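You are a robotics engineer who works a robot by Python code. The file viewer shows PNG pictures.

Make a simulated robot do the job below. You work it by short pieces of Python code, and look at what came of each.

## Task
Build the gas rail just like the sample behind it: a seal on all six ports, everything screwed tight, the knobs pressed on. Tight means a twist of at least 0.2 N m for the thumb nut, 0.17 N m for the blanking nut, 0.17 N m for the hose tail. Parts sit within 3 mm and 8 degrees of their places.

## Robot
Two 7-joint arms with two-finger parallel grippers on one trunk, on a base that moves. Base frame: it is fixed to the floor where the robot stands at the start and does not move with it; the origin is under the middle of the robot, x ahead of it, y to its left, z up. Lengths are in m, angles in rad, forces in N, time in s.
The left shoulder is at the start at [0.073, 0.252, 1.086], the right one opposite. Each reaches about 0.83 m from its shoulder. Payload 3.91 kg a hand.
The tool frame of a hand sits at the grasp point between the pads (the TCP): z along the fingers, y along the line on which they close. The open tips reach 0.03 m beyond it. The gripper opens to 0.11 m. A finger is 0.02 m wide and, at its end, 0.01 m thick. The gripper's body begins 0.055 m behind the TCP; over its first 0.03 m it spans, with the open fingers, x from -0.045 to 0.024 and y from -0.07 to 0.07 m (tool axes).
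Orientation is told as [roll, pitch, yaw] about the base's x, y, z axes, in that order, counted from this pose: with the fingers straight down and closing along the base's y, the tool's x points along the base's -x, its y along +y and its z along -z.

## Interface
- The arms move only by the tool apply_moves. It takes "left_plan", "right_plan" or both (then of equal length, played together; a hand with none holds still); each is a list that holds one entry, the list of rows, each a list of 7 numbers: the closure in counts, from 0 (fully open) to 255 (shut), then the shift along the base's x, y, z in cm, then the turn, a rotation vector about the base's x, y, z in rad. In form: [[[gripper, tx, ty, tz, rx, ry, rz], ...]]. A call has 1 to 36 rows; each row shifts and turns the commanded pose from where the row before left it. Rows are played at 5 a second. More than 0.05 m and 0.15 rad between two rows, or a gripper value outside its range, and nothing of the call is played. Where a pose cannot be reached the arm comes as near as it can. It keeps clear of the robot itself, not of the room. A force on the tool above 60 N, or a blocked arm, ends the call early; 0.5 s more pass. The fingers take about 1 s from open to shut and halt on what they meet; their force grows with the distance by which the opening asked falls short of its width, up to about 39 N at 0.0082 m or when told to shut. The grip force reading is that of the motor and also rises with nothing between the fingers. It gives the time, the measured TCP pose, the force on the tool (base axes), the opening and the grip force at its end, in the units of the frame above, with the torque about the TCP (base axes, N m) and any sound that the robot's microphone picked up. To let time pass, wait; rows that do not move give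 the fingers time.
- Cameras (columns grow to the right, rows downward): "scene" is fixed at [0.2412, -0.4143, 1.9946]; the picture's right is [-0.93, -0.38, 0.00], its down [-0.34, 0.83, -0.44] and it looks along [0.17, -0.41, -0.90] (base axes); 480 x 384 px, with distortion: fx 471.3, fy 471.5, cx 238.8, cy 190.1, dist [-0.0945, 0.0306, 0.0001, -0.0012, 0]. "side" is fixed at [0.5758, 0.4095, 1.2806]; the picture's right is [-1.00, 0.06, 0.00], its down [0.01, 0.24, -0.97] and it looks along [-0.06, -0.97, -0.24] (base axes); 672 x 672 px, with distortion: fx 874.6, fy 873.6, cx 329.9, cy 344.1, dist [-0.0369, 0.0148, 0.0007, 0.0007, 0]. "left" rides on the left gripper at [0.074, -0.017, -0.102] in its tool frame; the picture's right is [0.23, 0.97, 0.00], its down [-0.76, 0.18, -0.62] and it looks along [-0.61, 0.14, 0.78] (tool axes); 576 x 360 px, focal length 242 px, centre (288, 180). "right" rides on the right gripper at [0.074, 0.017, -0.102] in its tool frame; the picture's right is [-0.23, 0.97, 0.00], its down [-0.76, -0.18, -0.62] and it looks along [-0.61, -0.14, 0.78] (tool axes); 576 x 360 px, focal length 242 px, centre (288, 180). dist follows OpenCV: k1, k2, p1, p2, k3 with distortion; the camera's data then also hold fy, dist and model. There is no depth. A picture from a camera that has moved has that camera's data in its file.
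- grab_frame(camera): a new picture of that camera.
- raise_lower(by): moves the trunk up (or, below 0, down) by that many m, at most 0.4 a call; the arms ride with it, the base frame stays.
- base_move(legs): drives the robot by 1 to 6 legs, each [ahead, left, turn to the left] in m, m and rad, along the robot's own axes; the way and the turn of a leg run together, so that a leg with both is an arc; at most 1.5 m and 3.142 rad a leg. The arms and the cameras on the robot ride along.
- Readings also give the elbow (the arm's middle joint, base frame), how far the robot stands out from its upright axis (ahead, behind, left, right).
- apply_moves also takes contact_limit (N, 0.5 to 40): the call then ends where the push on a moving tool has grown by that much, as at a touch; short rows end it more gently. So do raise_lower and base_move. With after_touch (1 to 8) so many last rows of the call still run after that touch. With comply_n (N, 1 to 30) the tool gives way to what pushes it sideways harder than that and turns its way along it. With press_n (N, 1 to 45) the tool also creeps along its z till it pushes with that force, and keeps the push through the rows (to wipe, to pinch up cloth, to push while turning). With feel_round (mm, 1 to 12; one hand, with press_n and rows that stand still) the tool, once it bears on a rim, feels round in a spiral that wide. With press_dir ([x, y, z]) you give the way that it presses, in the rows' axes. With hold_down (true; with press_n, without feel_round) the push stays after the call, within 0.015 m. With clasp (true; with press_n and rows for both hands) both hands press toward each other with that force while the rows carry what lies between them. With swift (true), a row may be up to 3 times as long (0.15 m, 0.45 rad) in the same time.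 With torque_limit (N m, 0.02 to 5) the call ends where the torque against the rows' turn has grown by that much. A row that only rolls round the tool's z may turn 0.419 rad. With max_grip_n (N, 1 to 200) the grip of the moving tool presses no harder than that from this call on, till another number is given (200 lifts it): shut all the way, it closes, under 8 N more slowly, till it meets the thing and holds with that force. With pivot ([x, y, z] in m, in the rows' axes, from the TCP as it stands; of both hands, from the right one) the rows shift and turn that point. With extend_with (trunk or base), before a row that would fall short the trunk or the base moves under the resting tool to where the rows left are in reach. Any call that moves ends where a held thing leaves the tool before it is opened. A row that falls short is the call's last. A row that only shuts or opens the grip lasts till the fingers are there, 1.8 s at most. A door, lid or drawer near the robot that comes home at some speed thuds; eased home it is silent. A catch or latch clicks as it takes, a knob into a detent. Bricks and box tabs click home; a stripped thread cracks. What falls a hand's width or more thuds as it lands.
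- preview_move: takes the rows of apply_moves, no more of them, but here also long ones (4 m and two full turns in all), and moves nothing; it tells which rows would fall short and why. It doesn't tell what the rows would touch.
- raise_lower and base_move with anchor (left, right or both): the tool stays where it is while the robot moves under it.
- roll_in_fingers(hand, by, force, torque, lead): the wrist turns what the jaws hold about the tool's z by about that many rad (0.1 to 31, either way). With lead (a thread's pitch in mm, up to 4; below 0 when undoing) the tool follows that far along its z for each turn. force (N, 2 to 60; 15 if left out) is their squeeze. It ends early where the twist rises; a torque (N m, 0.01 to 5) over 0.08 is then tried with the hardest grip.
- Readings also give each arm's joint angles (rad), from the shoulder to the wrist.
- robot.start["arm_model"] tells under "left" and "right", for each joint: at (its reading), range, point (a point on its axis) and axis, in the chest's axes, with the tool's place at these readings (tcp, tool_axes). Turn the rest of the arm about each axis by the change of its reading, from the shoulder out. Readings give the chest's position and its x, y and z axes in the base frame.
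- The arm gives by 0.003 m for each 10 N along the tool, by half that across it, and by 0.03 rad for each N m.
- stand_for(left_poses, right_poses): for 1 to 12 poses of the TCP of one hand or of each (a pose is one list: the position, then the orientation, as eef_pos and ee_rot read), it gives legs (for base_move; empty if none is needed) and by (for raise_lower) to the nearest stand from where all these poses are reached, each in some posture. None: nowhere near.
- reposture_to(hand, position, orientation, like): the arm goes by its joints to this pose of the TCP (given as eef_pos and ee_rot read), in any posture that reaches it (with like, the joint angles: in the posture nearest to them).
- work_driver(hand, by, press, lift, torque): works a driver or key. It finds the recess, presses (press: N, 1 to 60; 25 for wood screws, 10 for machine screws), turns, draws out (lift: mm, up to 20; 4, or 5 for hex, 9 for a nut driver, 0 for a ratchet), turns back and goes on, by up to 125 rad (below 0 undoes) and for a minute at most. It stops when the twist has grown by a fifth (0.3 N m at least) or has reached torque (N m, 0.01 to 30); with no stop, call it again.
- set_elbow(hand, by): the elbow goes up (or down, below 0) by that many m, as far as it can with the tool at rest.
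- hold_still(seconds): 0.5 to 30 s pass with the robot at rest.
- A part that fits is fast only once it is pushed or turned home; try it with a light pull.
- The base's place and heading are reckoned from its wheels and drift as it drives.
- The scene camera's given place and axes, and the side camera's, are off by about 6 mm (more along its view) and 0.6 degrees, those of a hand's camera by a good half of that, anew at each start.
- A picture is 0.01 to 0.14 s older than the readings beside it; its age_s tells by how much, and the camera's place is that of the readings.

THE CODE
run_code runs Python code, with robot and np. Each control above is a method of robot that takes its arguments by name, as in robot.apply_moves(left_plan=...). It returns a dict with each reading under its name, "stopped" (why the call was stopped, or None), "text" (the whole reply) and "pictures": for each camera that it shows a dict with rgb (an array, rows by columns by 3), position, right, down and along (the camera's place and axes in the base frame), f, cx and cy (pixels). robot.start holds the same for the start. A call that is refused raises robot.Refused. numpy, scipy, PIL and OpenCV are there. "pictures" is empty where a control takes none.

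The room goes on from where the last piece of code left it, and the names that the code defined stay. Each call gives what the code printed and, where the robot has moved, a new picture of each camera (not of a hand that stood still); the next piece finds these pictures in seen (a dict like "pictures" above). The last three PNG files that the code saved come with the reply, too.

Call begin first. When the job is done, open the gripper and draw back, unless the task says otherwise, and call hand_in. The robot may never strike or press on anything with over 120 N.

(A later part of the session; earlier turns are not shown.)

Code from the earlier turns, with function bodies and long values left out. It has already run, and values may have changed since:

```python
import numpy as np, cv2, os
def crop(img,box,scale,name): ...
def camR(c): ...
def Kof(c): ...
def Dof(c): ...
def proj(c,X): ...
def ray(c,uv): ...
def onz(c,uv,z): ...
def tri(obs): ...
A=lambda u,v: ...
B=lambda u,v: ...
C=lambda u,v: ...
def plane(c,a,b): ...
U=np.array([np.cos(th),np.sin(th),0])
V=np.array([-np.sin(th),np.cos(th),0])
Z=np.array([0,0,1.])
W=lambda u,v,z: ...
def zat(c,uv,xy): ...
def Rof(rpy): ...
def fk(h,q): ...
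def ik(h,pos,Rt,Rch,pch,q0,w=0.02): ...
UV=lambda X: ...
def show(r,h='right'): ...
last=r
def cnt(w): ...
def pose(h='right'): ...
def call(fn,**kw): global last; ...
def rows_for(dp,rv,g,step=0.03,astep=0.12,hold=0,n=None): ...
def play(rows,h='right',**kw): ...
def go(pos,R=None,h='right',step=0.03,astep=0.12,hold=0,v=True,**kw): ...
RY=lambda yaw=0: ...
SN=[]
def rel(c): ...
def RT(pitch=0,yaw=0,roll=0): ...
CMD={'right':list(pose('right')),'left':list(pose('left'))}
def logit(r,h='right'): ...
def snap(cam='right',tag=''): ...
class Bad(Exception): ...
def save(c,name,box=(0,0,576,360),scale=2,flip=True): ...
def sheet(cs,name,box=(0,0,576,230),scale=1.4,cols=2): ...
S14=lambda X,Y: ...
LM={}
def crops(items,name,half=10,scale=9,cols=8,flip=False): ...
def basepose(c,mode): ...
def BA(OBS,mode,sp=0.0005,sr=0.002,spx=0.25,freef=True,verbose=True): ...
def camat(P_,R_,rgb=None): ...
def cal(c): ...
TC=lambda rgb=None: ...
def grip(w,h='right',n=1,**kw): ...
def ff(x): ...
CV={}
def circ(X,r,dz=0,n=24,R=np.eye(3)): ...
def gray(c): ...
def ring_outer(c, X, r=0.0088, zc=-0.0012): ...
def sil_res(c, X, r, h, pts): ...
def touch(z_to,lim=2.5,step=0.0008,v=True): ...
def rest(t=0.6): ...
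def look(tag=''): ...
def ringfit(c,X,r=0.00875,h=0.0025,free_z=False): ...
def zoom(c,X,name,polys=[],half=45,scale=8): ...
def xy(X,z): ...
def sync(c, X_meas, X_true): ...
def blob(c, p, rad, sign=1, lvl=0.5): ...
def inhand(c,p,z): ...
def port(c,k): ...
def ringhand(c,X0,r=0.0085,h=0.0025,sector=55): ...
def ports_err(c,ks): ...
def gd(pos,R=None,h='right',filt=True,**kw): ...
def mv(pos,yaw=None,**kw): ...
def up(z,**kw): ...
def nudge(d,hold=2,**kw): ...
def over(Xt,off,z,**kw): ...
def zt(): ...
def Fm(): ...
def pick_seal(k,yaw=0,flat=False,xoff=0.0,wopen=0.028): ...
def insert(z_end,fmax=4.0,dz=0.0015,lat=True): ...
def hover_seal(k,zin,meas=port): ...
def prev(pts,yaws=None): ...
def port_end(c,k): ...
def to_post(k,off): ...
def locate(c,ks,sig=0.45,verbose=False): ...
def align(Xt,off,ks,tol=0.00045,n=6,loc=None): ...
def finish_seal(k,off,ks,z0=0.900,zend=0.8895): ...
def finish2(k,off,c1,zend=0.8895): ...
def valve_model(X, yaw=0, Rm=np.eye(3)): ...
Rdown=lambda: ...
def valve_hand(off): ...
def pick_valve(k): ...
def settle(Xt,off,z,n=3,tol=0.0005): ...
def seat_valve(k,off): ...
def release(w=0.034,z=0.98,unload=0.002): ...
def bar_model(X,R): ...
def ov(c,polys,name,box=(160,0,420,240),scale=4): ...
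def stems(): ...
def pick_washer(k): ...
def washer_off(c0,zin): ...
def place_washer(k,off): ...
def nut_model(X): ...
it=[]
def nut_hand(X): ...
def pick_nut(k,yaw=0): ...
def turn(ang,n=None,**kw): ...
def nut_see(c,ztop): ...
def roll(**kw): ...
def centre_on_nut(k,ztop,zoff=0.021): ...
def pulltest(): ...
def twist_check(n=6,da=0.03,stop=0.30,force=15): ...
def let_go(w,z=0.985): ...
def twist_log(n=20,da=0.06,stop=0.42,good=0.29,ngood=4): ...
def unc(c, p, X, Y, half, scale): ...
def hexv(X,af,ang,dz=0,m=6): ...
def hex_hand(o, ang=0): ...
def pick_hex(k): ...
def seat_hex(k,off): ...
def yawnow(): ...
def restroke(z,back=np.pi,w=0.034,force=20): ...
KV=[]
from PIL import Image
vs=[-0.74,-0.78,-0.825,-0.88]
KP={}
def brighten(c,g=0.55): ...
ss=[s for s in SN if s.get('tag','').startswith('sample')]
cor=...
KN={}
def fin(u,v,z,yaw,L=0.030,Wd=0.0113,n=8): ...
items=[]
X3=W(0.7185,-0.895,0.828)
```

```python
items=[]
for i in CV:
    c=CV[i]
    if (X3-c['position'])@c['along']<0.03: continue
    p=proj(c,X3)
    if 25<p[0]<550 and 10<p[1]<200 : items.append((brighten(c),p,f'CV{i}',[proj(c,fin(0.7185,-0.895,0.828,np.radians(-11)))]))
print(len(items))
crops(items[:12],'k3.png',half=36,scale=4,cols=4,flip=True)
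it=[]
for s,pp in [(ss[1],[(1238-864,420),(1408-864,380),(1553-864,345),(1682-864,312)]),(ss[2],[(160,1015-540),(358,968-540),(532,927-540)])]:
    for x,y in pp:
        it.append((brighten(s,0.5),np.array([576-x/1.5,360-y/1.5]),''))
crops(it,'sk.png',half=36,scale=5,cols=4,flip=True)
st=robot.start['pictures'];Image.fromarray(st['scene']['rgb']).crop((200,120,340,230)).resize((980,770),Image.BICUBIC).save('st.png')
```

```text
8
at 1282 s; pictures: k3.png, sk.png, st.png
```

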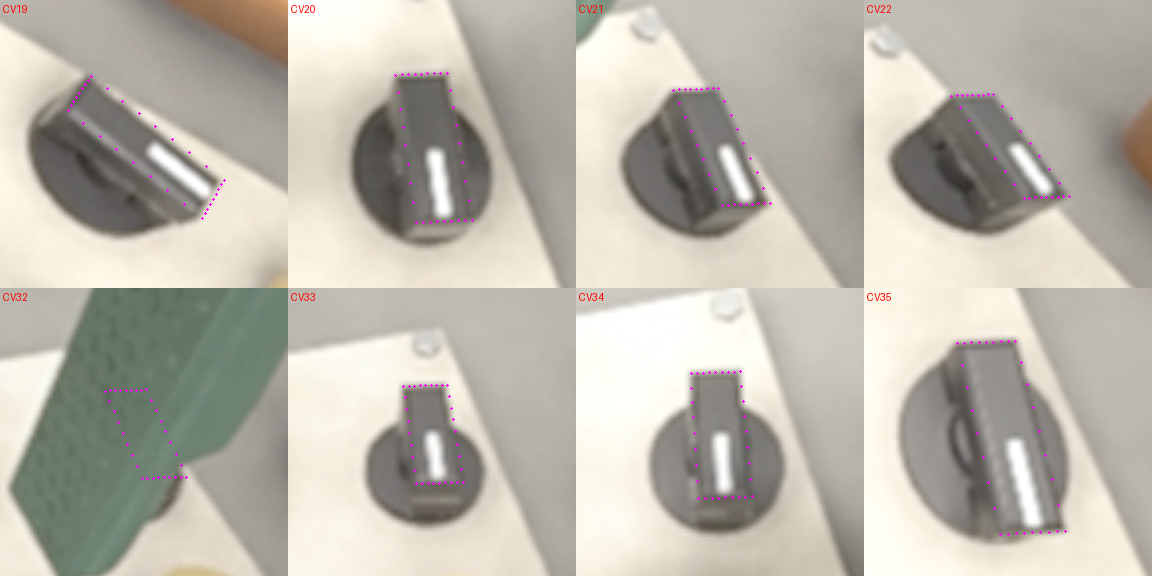

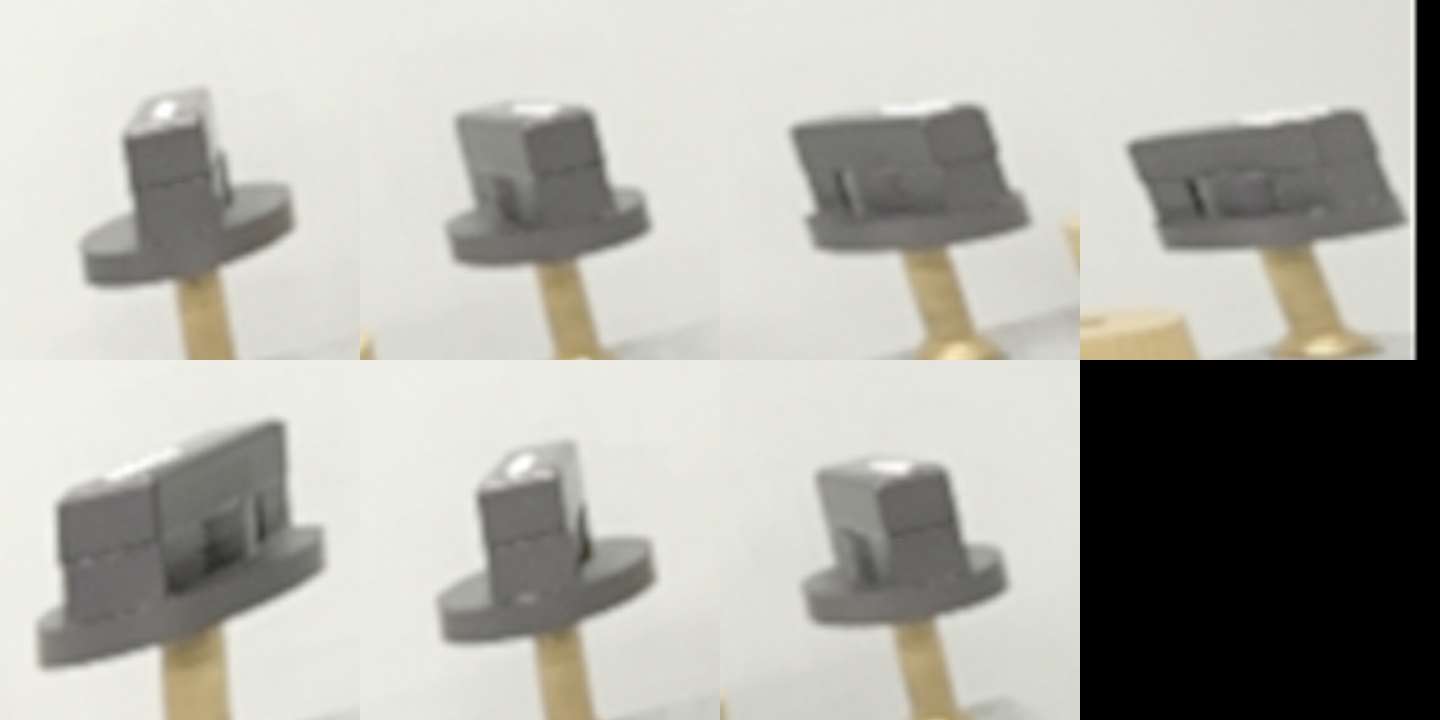

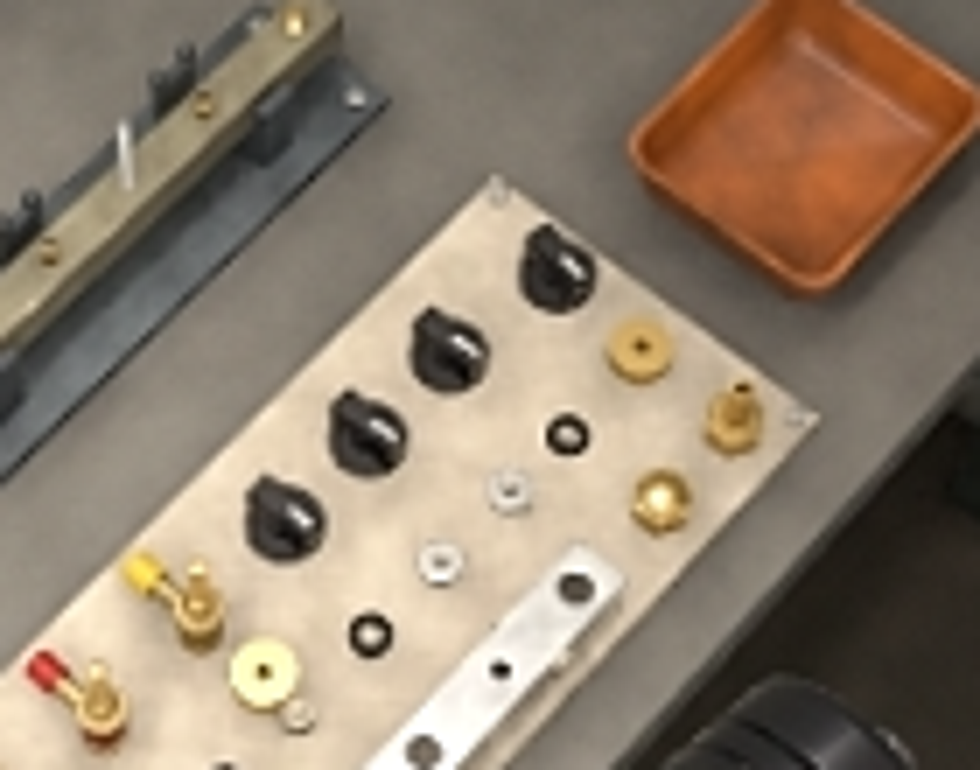

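```python
mv(W(0.745,-0.76,0.985),0)
SV=[]
for k,v in enumerate([-0.8369,-0.7469,-0.657,-0.5668]):
    mv(W(0.859,v,0.985),0)
    mv(W(0.859,v,0.972),0,hold=3);SV.append(look())
    mv(W(0.885,v+0.02,0.972),0,hold=3);SV.append(look())
items=[]
for j,n in enumerate(['P4','P3','P2','P1']):
    X=xy(LM[n],0.9245)
    for i,c in enumerate(SV):
        if i//2==j or (i//2==j-1 and i%2==1):
            p=proj(c,X);items.append((c,p,f'{n}-{i}',[proj(c,circ(X,0.003,0,12))]))
crops(items,'stem.png',half=16,scale=10,cols=4,flip=True)
```

```text
at 1296 s; pictures: scene, right, side, stem.png
```

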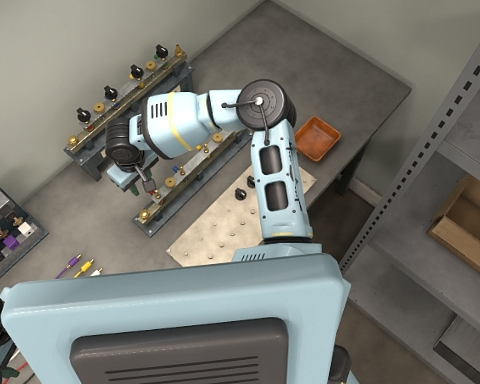

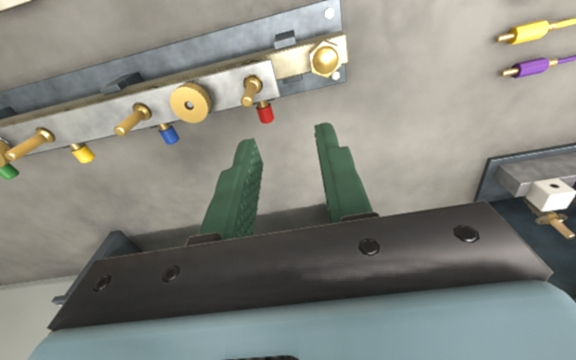

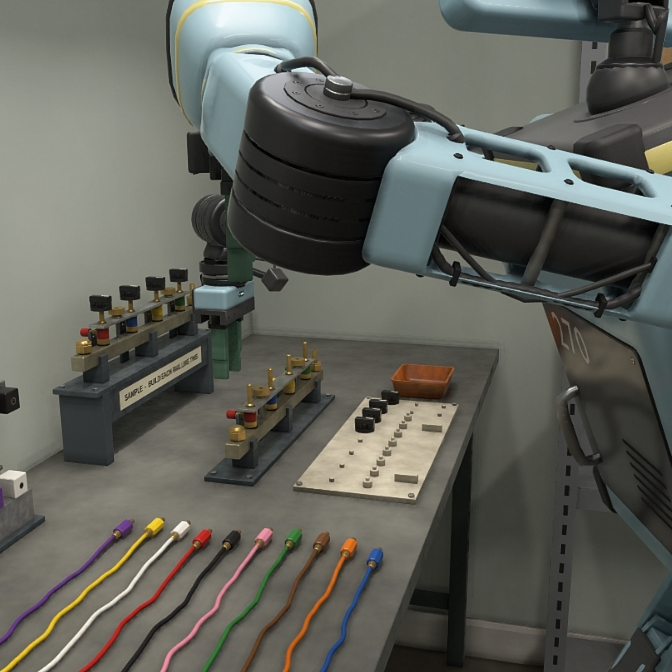

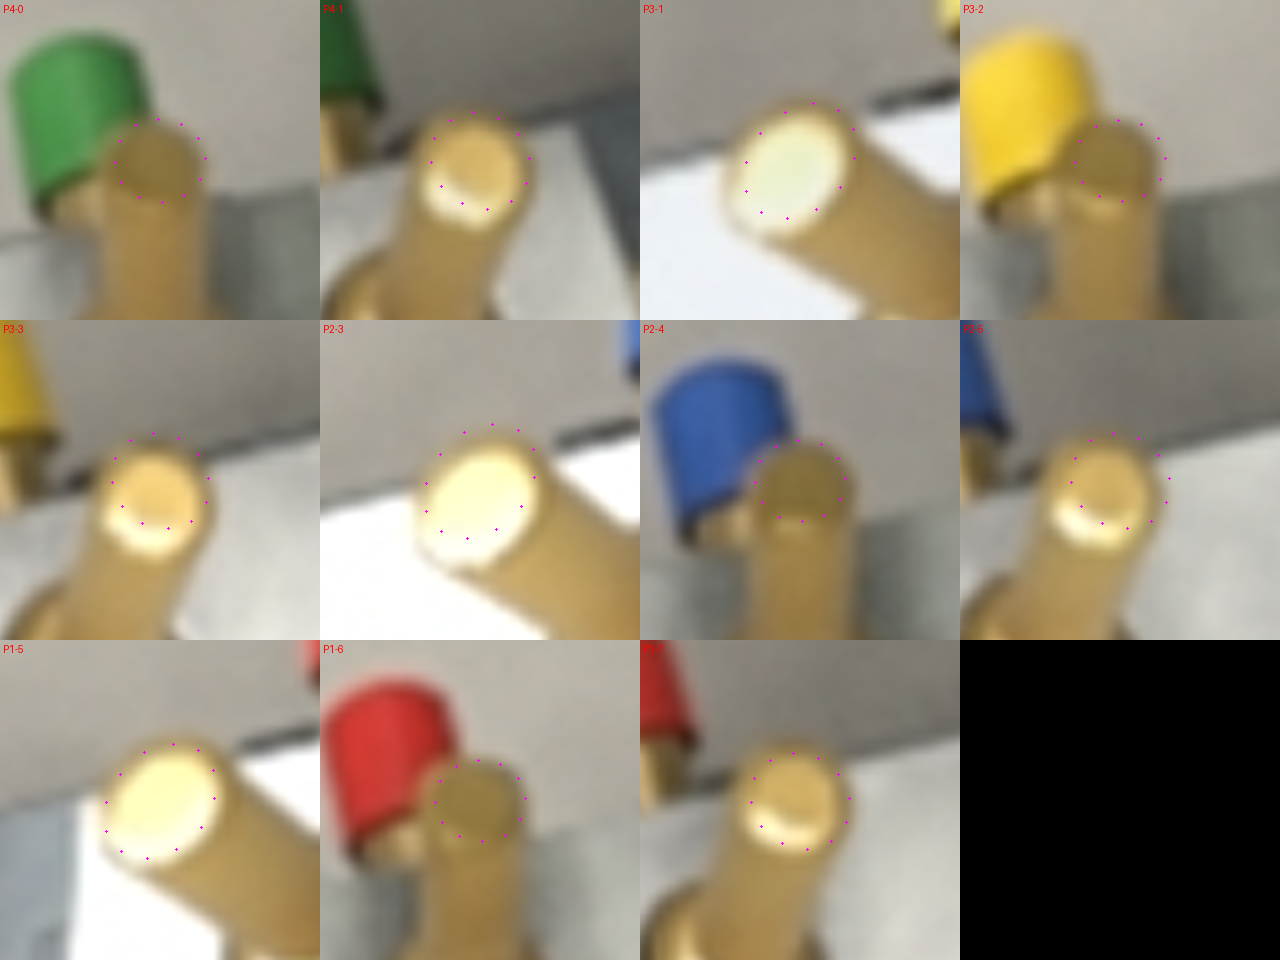

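```python
KX=[W(0.7274,-0.7381,0.828),W(0.7274,-0.7878,0.828),W(0.7273,-0.8378,0.828),W(0.7186,-0.8952,0.828)]
KY=[0,0,0,np.radians(-11)]
mv(W(0.80,-0.62,0.99),0)
grip(0.026)
mv(xy(KX[0],0.99),0)
mv(xy(KX[0],0.89),0)
c=settle(KX[0],np.zeros(3),0.866)
u,v,_=UV(KX[0])
im=ov(brighten(c),[fin(u,v,0.828,KY[0])],'a.png',box=(200,60,380,220),scale=5)
```

```text
t 1297.4 stop None | uvz [ 0.8004 -0.6196  0.9902] rot [0.001, -0.004, -0.333] F [0.2, 0.0, -0.8] M [0.04, 0.0, 0.03] w 0.0264 gf 0.1 elb [ 0.565 -0.825  1.192]
  err [-0.428  -0.1234] z 0.8661
at 1301 s; pictures: scene, right, side, a.png
```

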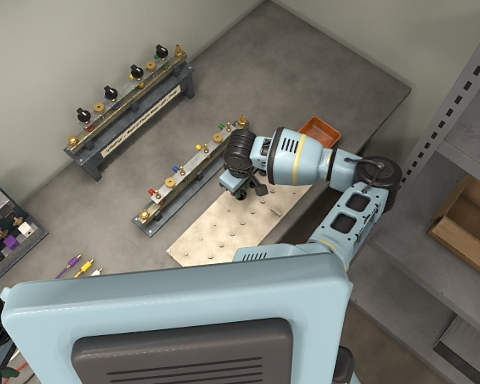

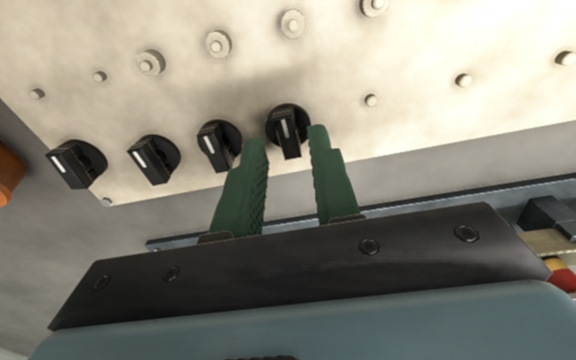

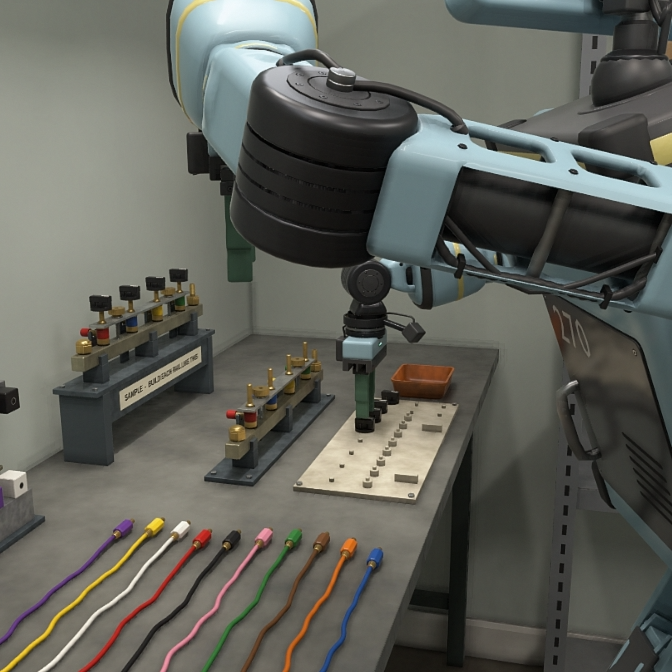

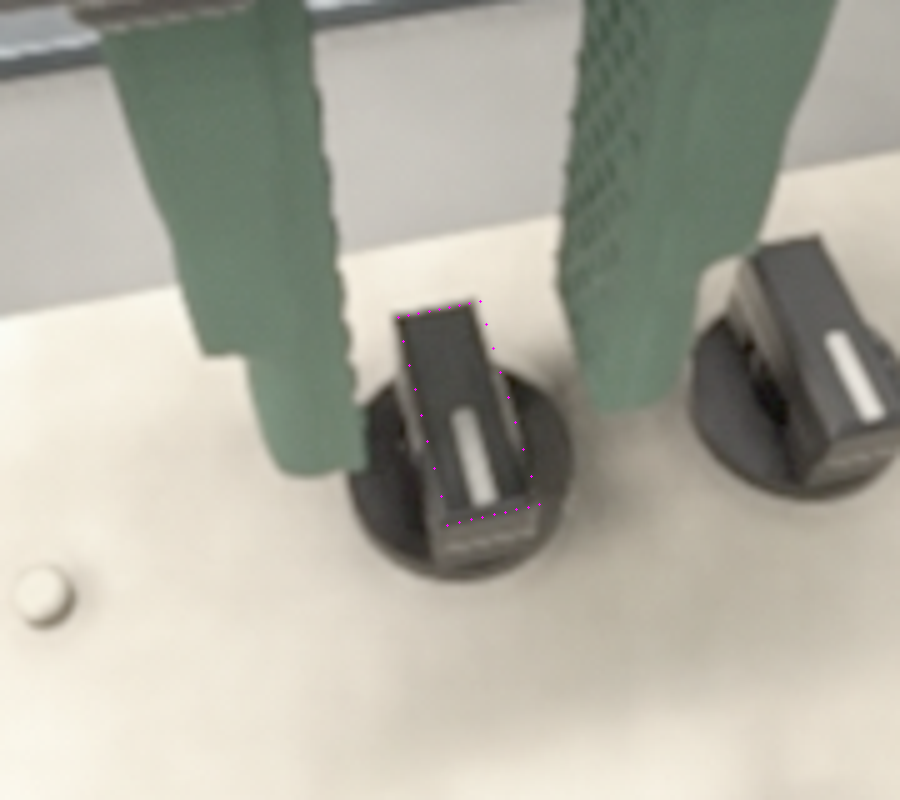

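```python
c=settle(KX[0],np.zeros(3),0.851)
grip(0.0,max_grip_n=25,n=3);print(Fm())
c0=look();print(UV(c0['P']))
for k in range(4):
    nudge(Z*0.003,hold=2);print(zt(),Fm())
up(0.90,hold=2)
c1=look()
def fintool(x,y,z,yaw=0,L=0.030,Wd=0.0113,n=8):
    a=np.array([np.cos(yaw),np.sin(yaw),0]);b=np.array([-np.sin(yaw),np.cos(yaw),0]);C=np.array([x,y,z])
    q=[C+a*L/2+b*Wd/2,C+a*L/2-b*Wd/2,C-a*L/2-b*Wd/2,C-a*L/2+b*Wd/2]
    return np.array([q[k]+(q[(k+1)%4]-q[k])*t for k in range(4) for t in np.linspace(0,1,n,endpoint=False)])
def circtool(x,y,z,r,n=36): return np.array([[x+r*np.cos(a),y+r*np.sin(a),z] for a in np.linspace(0,2*np.pi,n,endpoint=False)])
def knobview(cs,off,name='a.png',R=0.016):
    it=[]
    for c in cs:
        t=TC(c['rgb']);p=proj(t,np.array(off)+[0,0,0.008])
        it.append((brighten(t),p,'',[proj(t,fintool(*off)),proj(t,circtool(off[0],off[1],off[2]+0.020,R))]))
    crops(it,name,half=42,scale=9,cols=len(cs),flip=True)
knobview([c0,c1],(0,0,0.023))
```

```text
err [ 0.2569 -0.0705] z 0.8503
t 1303.8 stop None | uvz [ 0.7271 -0.7379  0.8504] rot [0.002, 0.001, -0.335] F [-0.2, -0.6, 1.1] M [0.03, 0.01, -0.02] w 0.0109 gf 24.3 elb [ 0.443 -0.84   1.103]
[0.1671 0.037  0.02  ]
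[ 0.7272 -0.738   0.8504]
0.8544 [ 0.3713 -0.0931  0.41  ]
0.8555 [-0.1255 -0.3084  0.45  ]
0.86 [-0.2656 -0.2407 -0.11  ]
0.8617 [ 0.4035  0.3311 -0.08  ]
at 1308 s; pictures: scene, right, side, a.png
```

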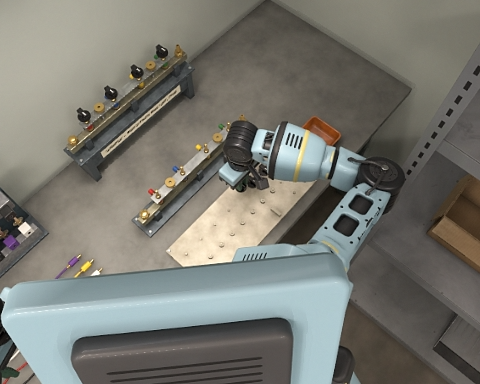

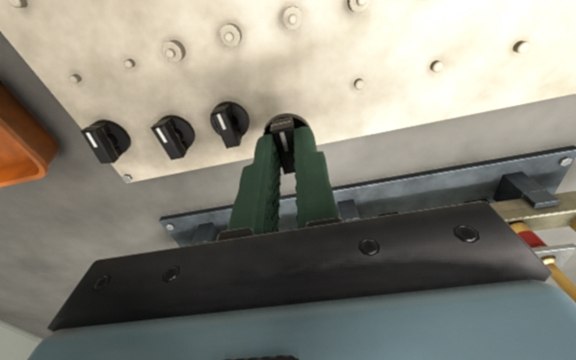

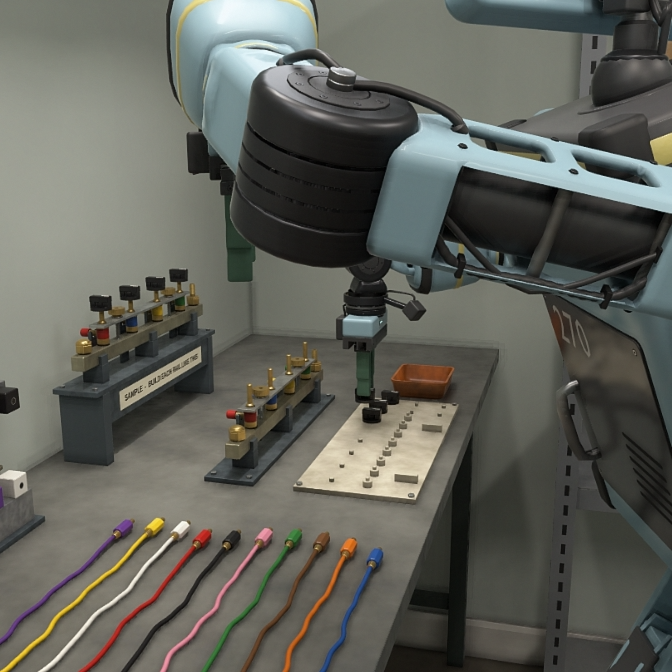

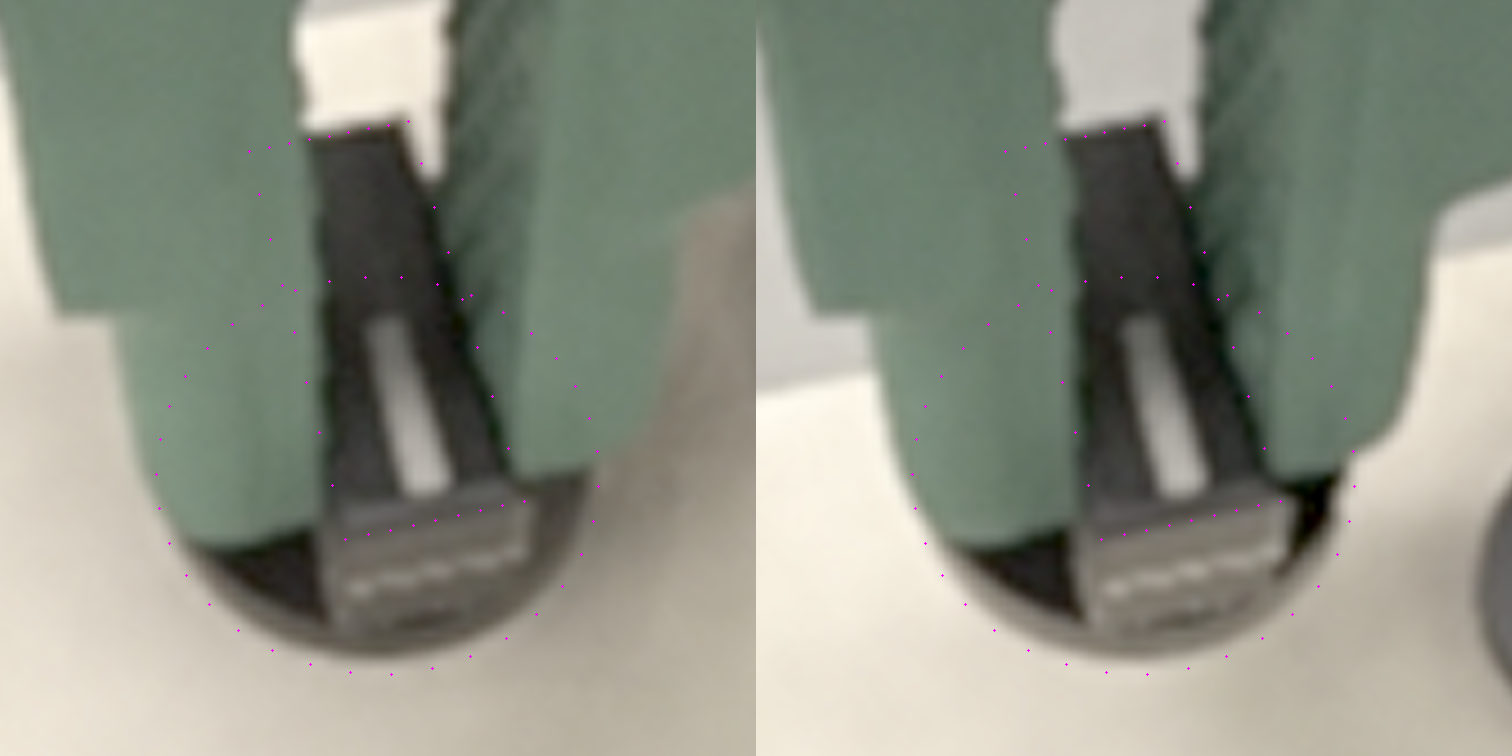

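```python
off=np.array([0.0,-0.0002,0.0426])
up(1.0)
ST={n:xy(LM[n],0.9245)+V*0.0002 for n in ['P1','P2','P3','P4']}
mv(xy(ST['P1'],1.0),0)
c=settle(ST['P1'],off,0.973)
ov(brighten(c),[circ(ST['P1'],0.0035,0,12),circ(xy(ST['P1'],0.893),0.0035,0,12)],'a.png',box=(200,50,380,210),scale=5)
ok=insert(0.950,fmax=4.0,dz=0.0015)
print(ok,last['text'])
```

```text
err [-0.1336  0.4351] z 0.973
  z 0.9721 cmd 0.9717 F [ 0.2 -0.2  0. ]
  z 0.9708 cmd 0.9702 F [-0.1 -0.1 -0.4]
  z 0.9693 cmd 0.9687 F [-0.1  0.3 -0.2]
  z 0.9674 cmd 0.9672 F [ 0.1 -0.3 -0.2]
  z 0.9664 cmd 0.9657 F [-0.1 -0.2  0.1]
  z 0.9636 cmd 0.9642 F [ 0.2  0.  -0.4]
  z 0.9624 cmd 0.9627 F [ 0.1 -0.2 -0.4]
  z 0.9613 cmd 0.9612 F [ 0.  -0.1 -0.2]
  z 0.9602 cmd 0.9597 F [-0.3 -0.1 -0.3]
  z 0.9578 cmd 0.9582 F [-0.   0.2 -0.3]
  z 0.9561 cmd 0.9567 F [ 0.1  0.1 -0.2]
  z 0.9548 cmd 0.9552 F [-0.2  0.1 -0.1]
  z 0.9537 cmd 0.9537 F [ 0.  -0.2  1.1]
  z 0.954 cmd 0.9522 F [-0.8 -1.7  5.6]
False clock: 1324.9
left_eef_pos: [0.6137, -0.3945, 1.1864]
left_ee_rot: [0.0, 0.005, 0.001]
left_force: [1.3, -0.2, 0.2]
left_mean force: [-0.11, 0.15, 0.1]
left_moment: [0.02, 0.03, 0.03]
left_grip_width: 0.1098
left_grip_force: 0.1
left_joint angles: [2.129, 0.113, -1.215, 1.52, -1.391, 1.951, -1.665]
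left_elbow: [0.5579, -0.1126, 1.2576]
right_eef_pos: [0.6246, -0.8164, 0.954]
right_ee_rot: [0.002, 0.001, -0.335]
right_force: [-2.1, -0.9, 5.6]
right_mean force: [-1.28, -1.33, 5.55]
right_moment: [-0.04, 0.03, -0.01]
right_grip_width: 0.0109
right_grip_force: 24.2
right_joint angles: [-0.688, 1.901, 0.824, 1.827, 1.663, -1.279, 0.848]
right_elbow: [0.3534, -0.9377, 1.2289]
right joints allow a turn about the tool's z of: [2.094, -3.84]
trunk travel left (down, up): [-0.444, 0.07]
robot x, y, heading: [0.1845, -0.3754, -0.002]
stands out: [0.494, 0.28, 0.33, 0.633]
chest position: [0.2122, -0.3777, 1.1932]
chest axes: [[0.9306, 0.0005, -0.3661], [-0.0006, 1.0, -0.0001], [0.3661, 0.0003, 0.9306]]
heard: snap
at 1325 s; pictures: scene, right, side, a.png
```

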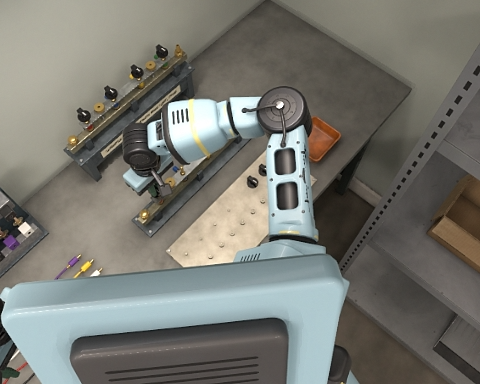

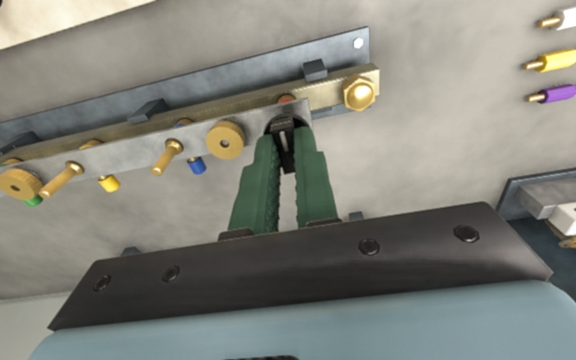

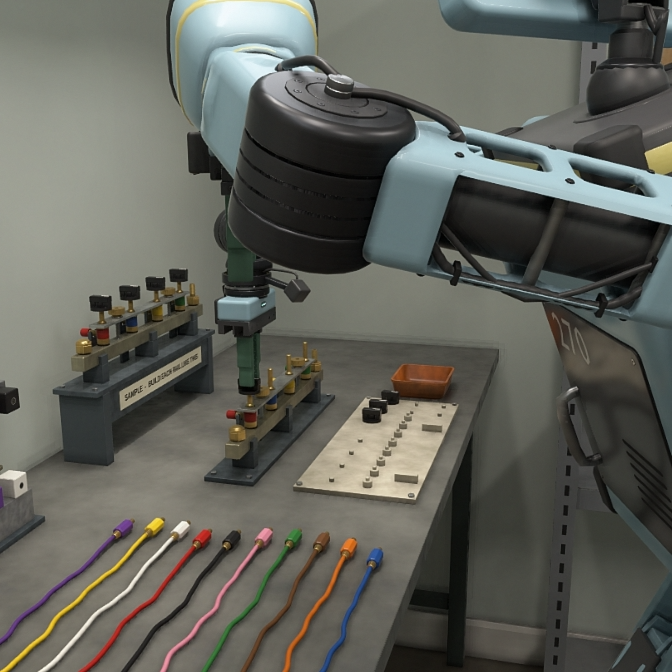

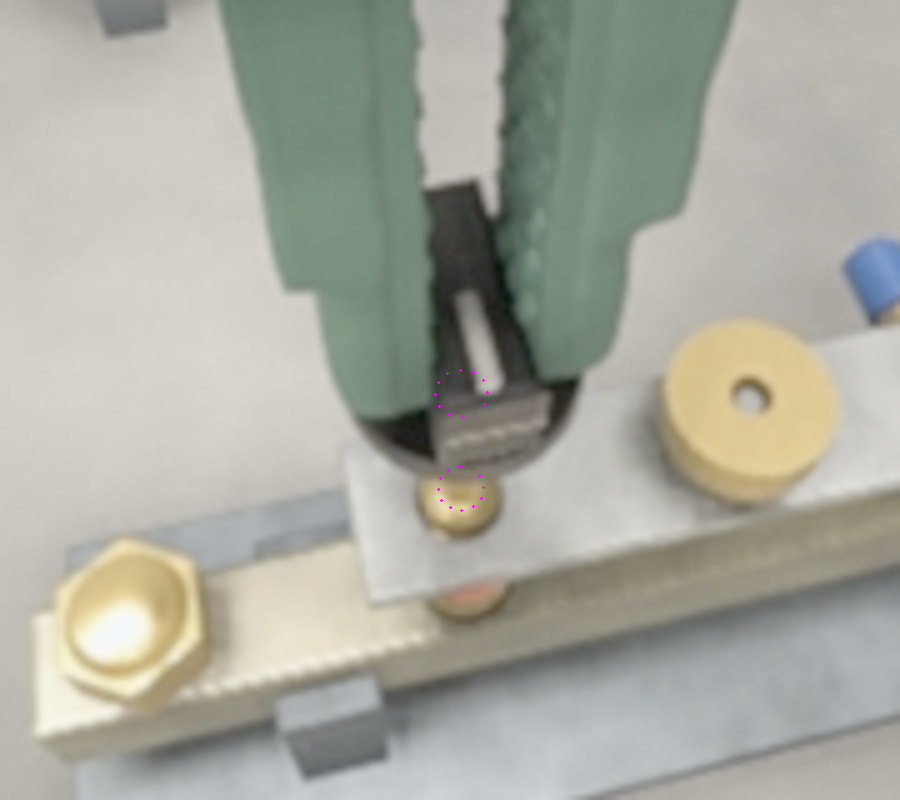

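```python
def heard(): return [l for l in last['text'].split('\n') if l.startswith('heard')]
for k in range(2):
    nudge(-Z*0.0013,hold=3);print(zt(),CMD['right'][0][2].round(4),Fm().round(1),heard())
nudge(Z*0.0025,hold=3);print(zt(),Fm().round(1))
for k in range(4):
    nudge(Z*0.0011,hold=3);print('pull',zt(),CMD['right'][0][2].round(4),Fm().round(1),heard())
    if Fm()[2]<-1.8:break
```

```text
0.954 0.9509 [-0.6 -1.9  9.1] []
0.954 0.9496 [-1.2 -2.2 10.9] []
0.954 [-0.6 -1.7  4.3]
pull 0.954 0.9532 [-0.4 -0.5  4.5] []
pull 0.954 0.9543 [ 0.1 -0.5  0. ] []
pull 0.954 0.9554 [-0.7  0.3 -3. ] []
at 1330 s; pictures: scene, side
```

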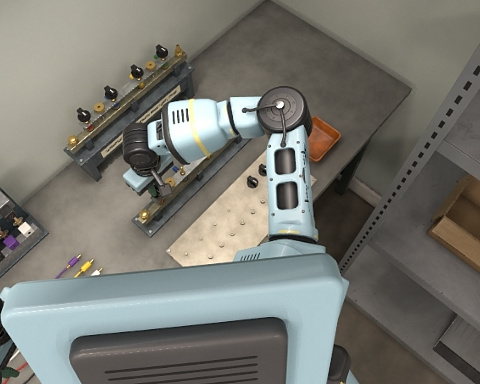

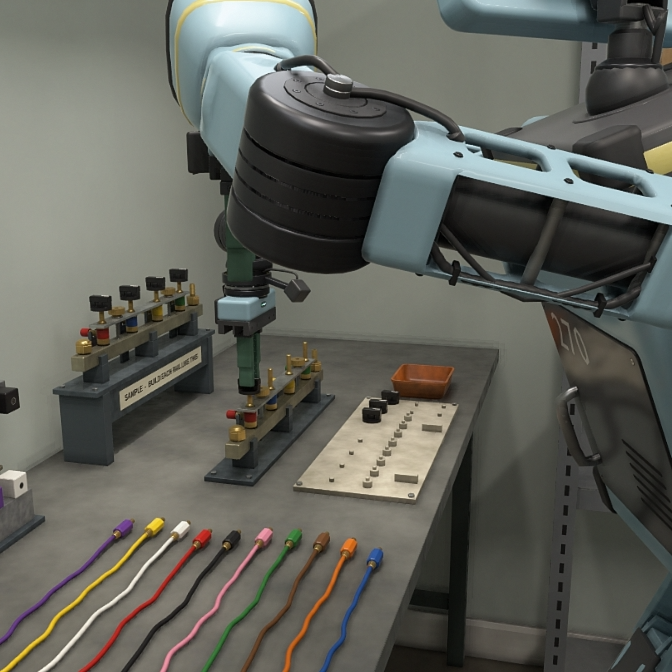

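```python
nudge(-Z*0.0014,hold=2);print(Fm())
let_go(0.026,1.0)
c=look();sd=snap('side')
Image.fromarray(sd['rgb']).crop((60,255,340,470)).resize((1400,1075),Image.BICUBIC).save('side.png')
# sample crops for triangulation
print([ (np.round(UV(np.array(s['position'])),4), s.get('cam')) for s in ss])
it=[]
SP=[(ss[0],(370,385)),(ss[1],(1240-864,450)),(ss[0],(630,320)),(ss[1],(1560-864,365)),(ss[2],(362,1000-540)),(ss[2],(538,955-540))]
SP=[(s,np.array([576-x/1.5,360-y/1.5])) for s,(x,y) in SP]
crops([(brighten(s,0.7),p,str(i)) for i,(s,p) in enumerate(SP)],'sk.png',half=50,scale=5,cols=3,flip=True)
```

```text
[-0.3415 -0.4789  1.32  ]
t 1331.8 stop None | uvz [ 0.8588 -0.566   0.9549] rot [-0.009, -0.005, -0.335] F [0.2, 0.7, 0.6] M [-0.01, 0.01, 0.01] w 0.0261 gf 0.1 elb [ 0.64  -0.77   1.232]
[(array([ 0.8654, -0.5841,  1.0961]), 'right'), (array([ 0.8972, -0.5835,  1.0655]), 'right'), (array([ 0.8964, -0.774 ,  1.0654]), 'right')]
at 1334 s; pictures: scene, right, side, side.png, sk.png
```

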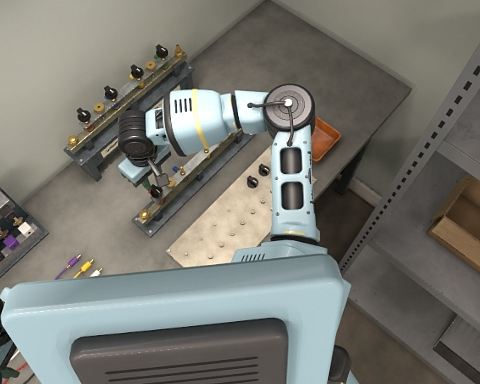

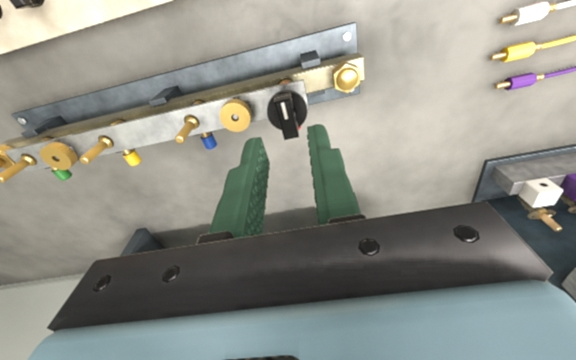

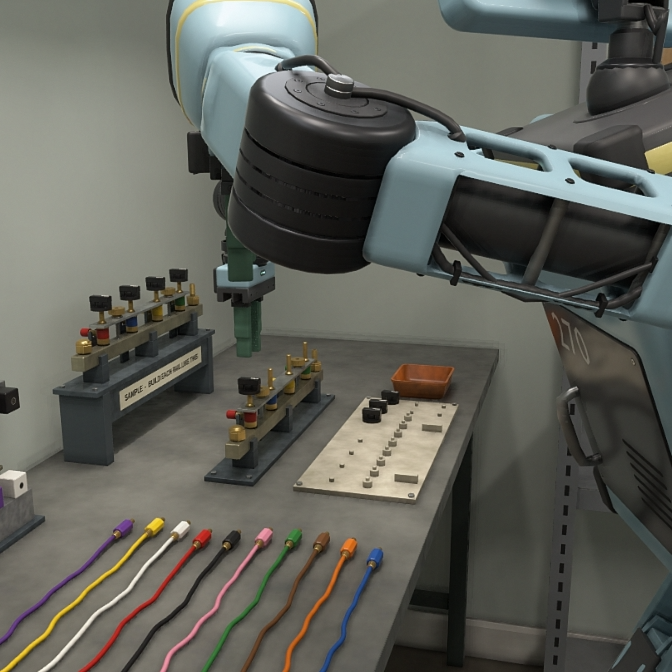

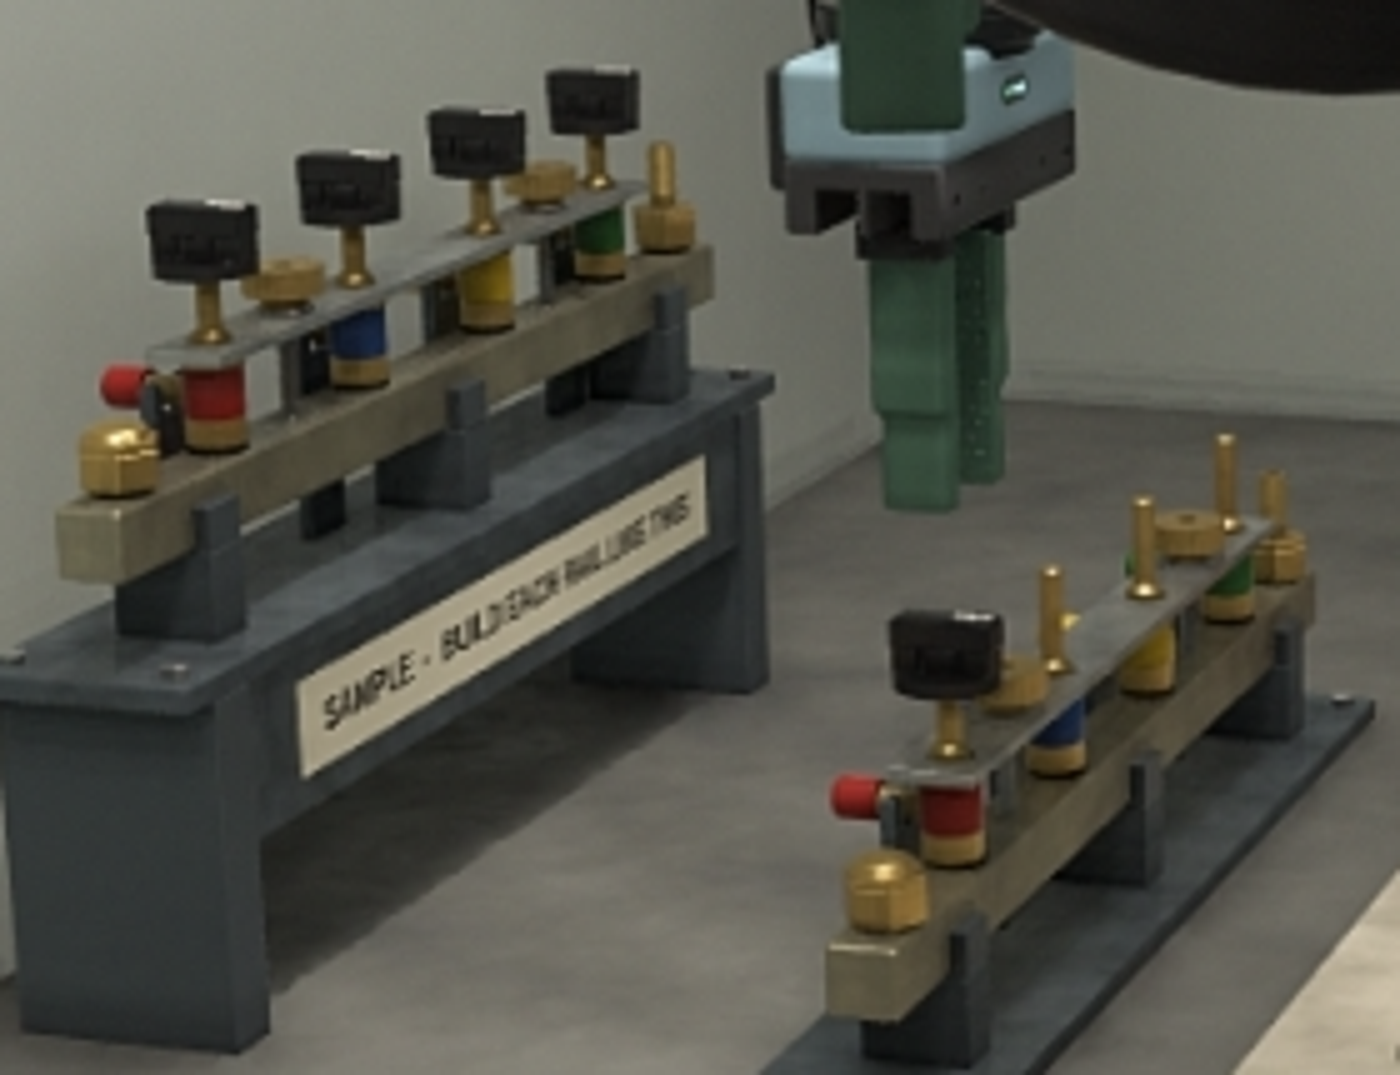

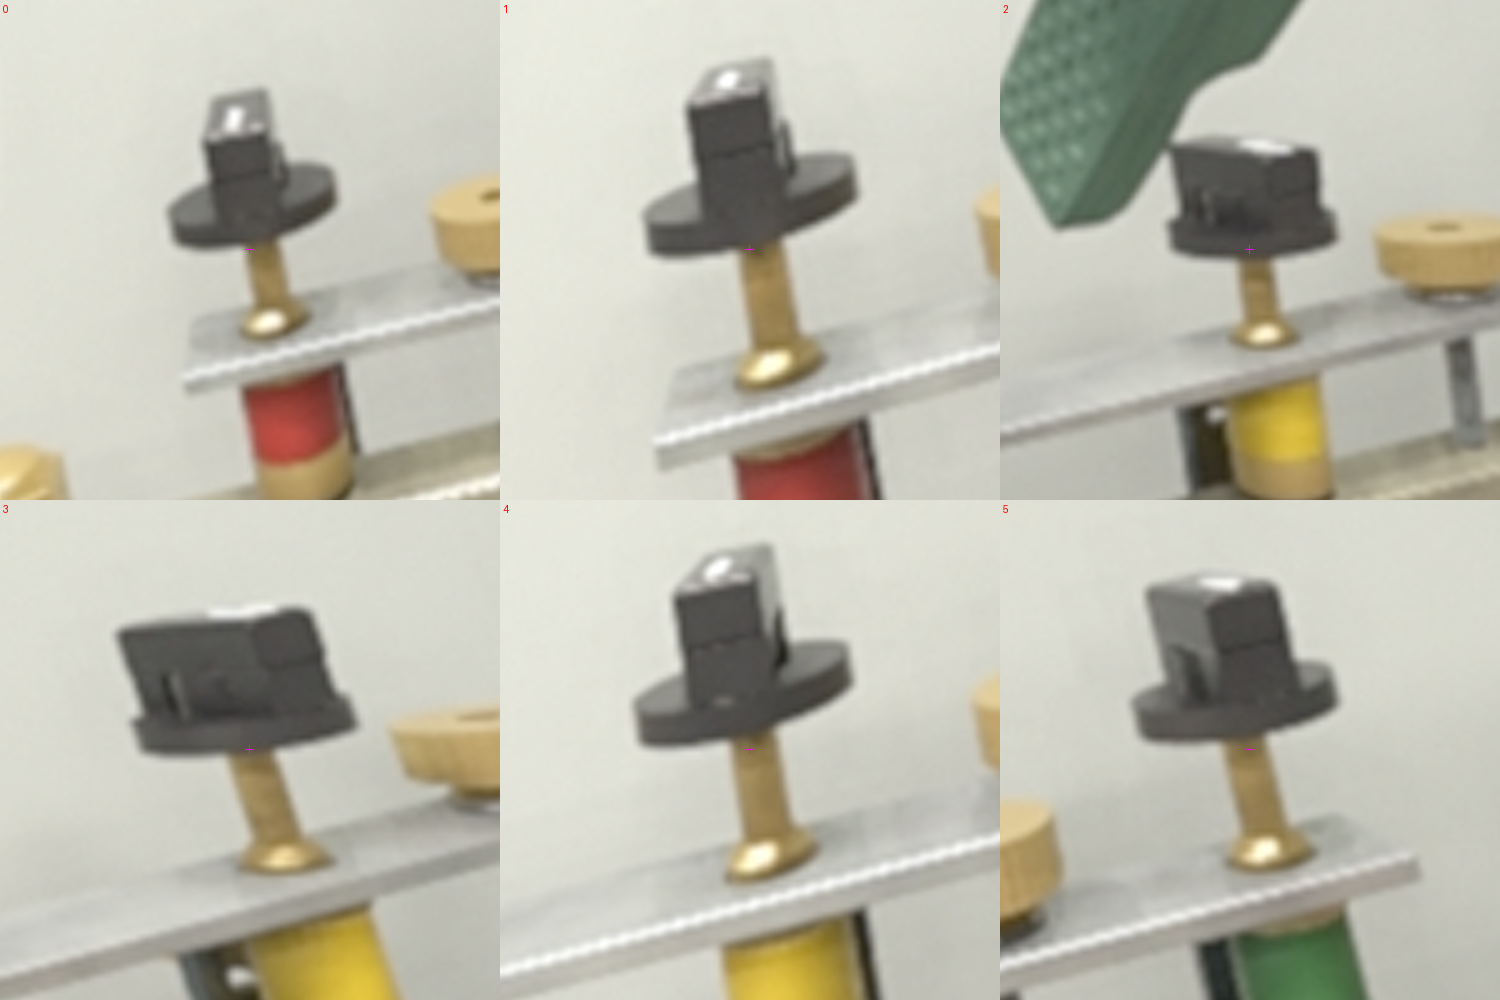

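```python
def pick_knob(j):
    mv(xy(KX[j],1.0),KY[j])
    mv(xy(KX[j],0.89),KY[j])
    c=settle(KX[j],np.zeros(3),0.866)
    u,v,_=UV(KX[j]);ov(brighten(c),[fin(u,v,0.828,KY[j])],'pre.png',box=(220,70,360,200),scale=5)
    return c
def take_knob(j):
    c=settle(KX[j],np.zeros(3),0.851)
    grip(0.0,max_grip_n=25,n=3);print(Fm())
    c0=look();print(UV(c0['P']))
    for k in range(3):
        nudge(Z*0.004,hold=2);print(zt(),Fm())
    up(0.90,hold=2)
    c1=look();knobview([c0,c1],(0,-0.0002,c0['P'][2]-0.828),R=0.015)
    return c0['P'][2]-0.808
pick_knob(1);hz=take_knob(1);print(hz)
```

```text
err [0.4318 0.9479] z 0.865
  err [ 0.0365 -0.8176] z 0.8645
  err [-0.8146  0.2934] z 0.866
  err [0.4957 0.0286] z 0.8511
t 1342.5 stop None | uvz [ 0.7262 -0.7883  0.8516] rot [-0.002, 0.0, -0.336] F [-0.9, 0.4, 0.1] M [0.03, -0.02, -0.01] w 0.011 gf 25.3 elb [ 0.428 -0.84   1.103]
[-0.0201 -0.1552  0.11  ]
[ 0.7269 -0.7878  0.8511]
0.8547 [ 0.0013 -0.0949  0.07  ]
0.8594 [ 0.0933 -0.3593  0.28  ]
0.8616 [-0.4473  0.3419 -0.02  ]
0.04314182428855806
at 1346 s; pictures: scene, right, side, pre.png, a.png
```

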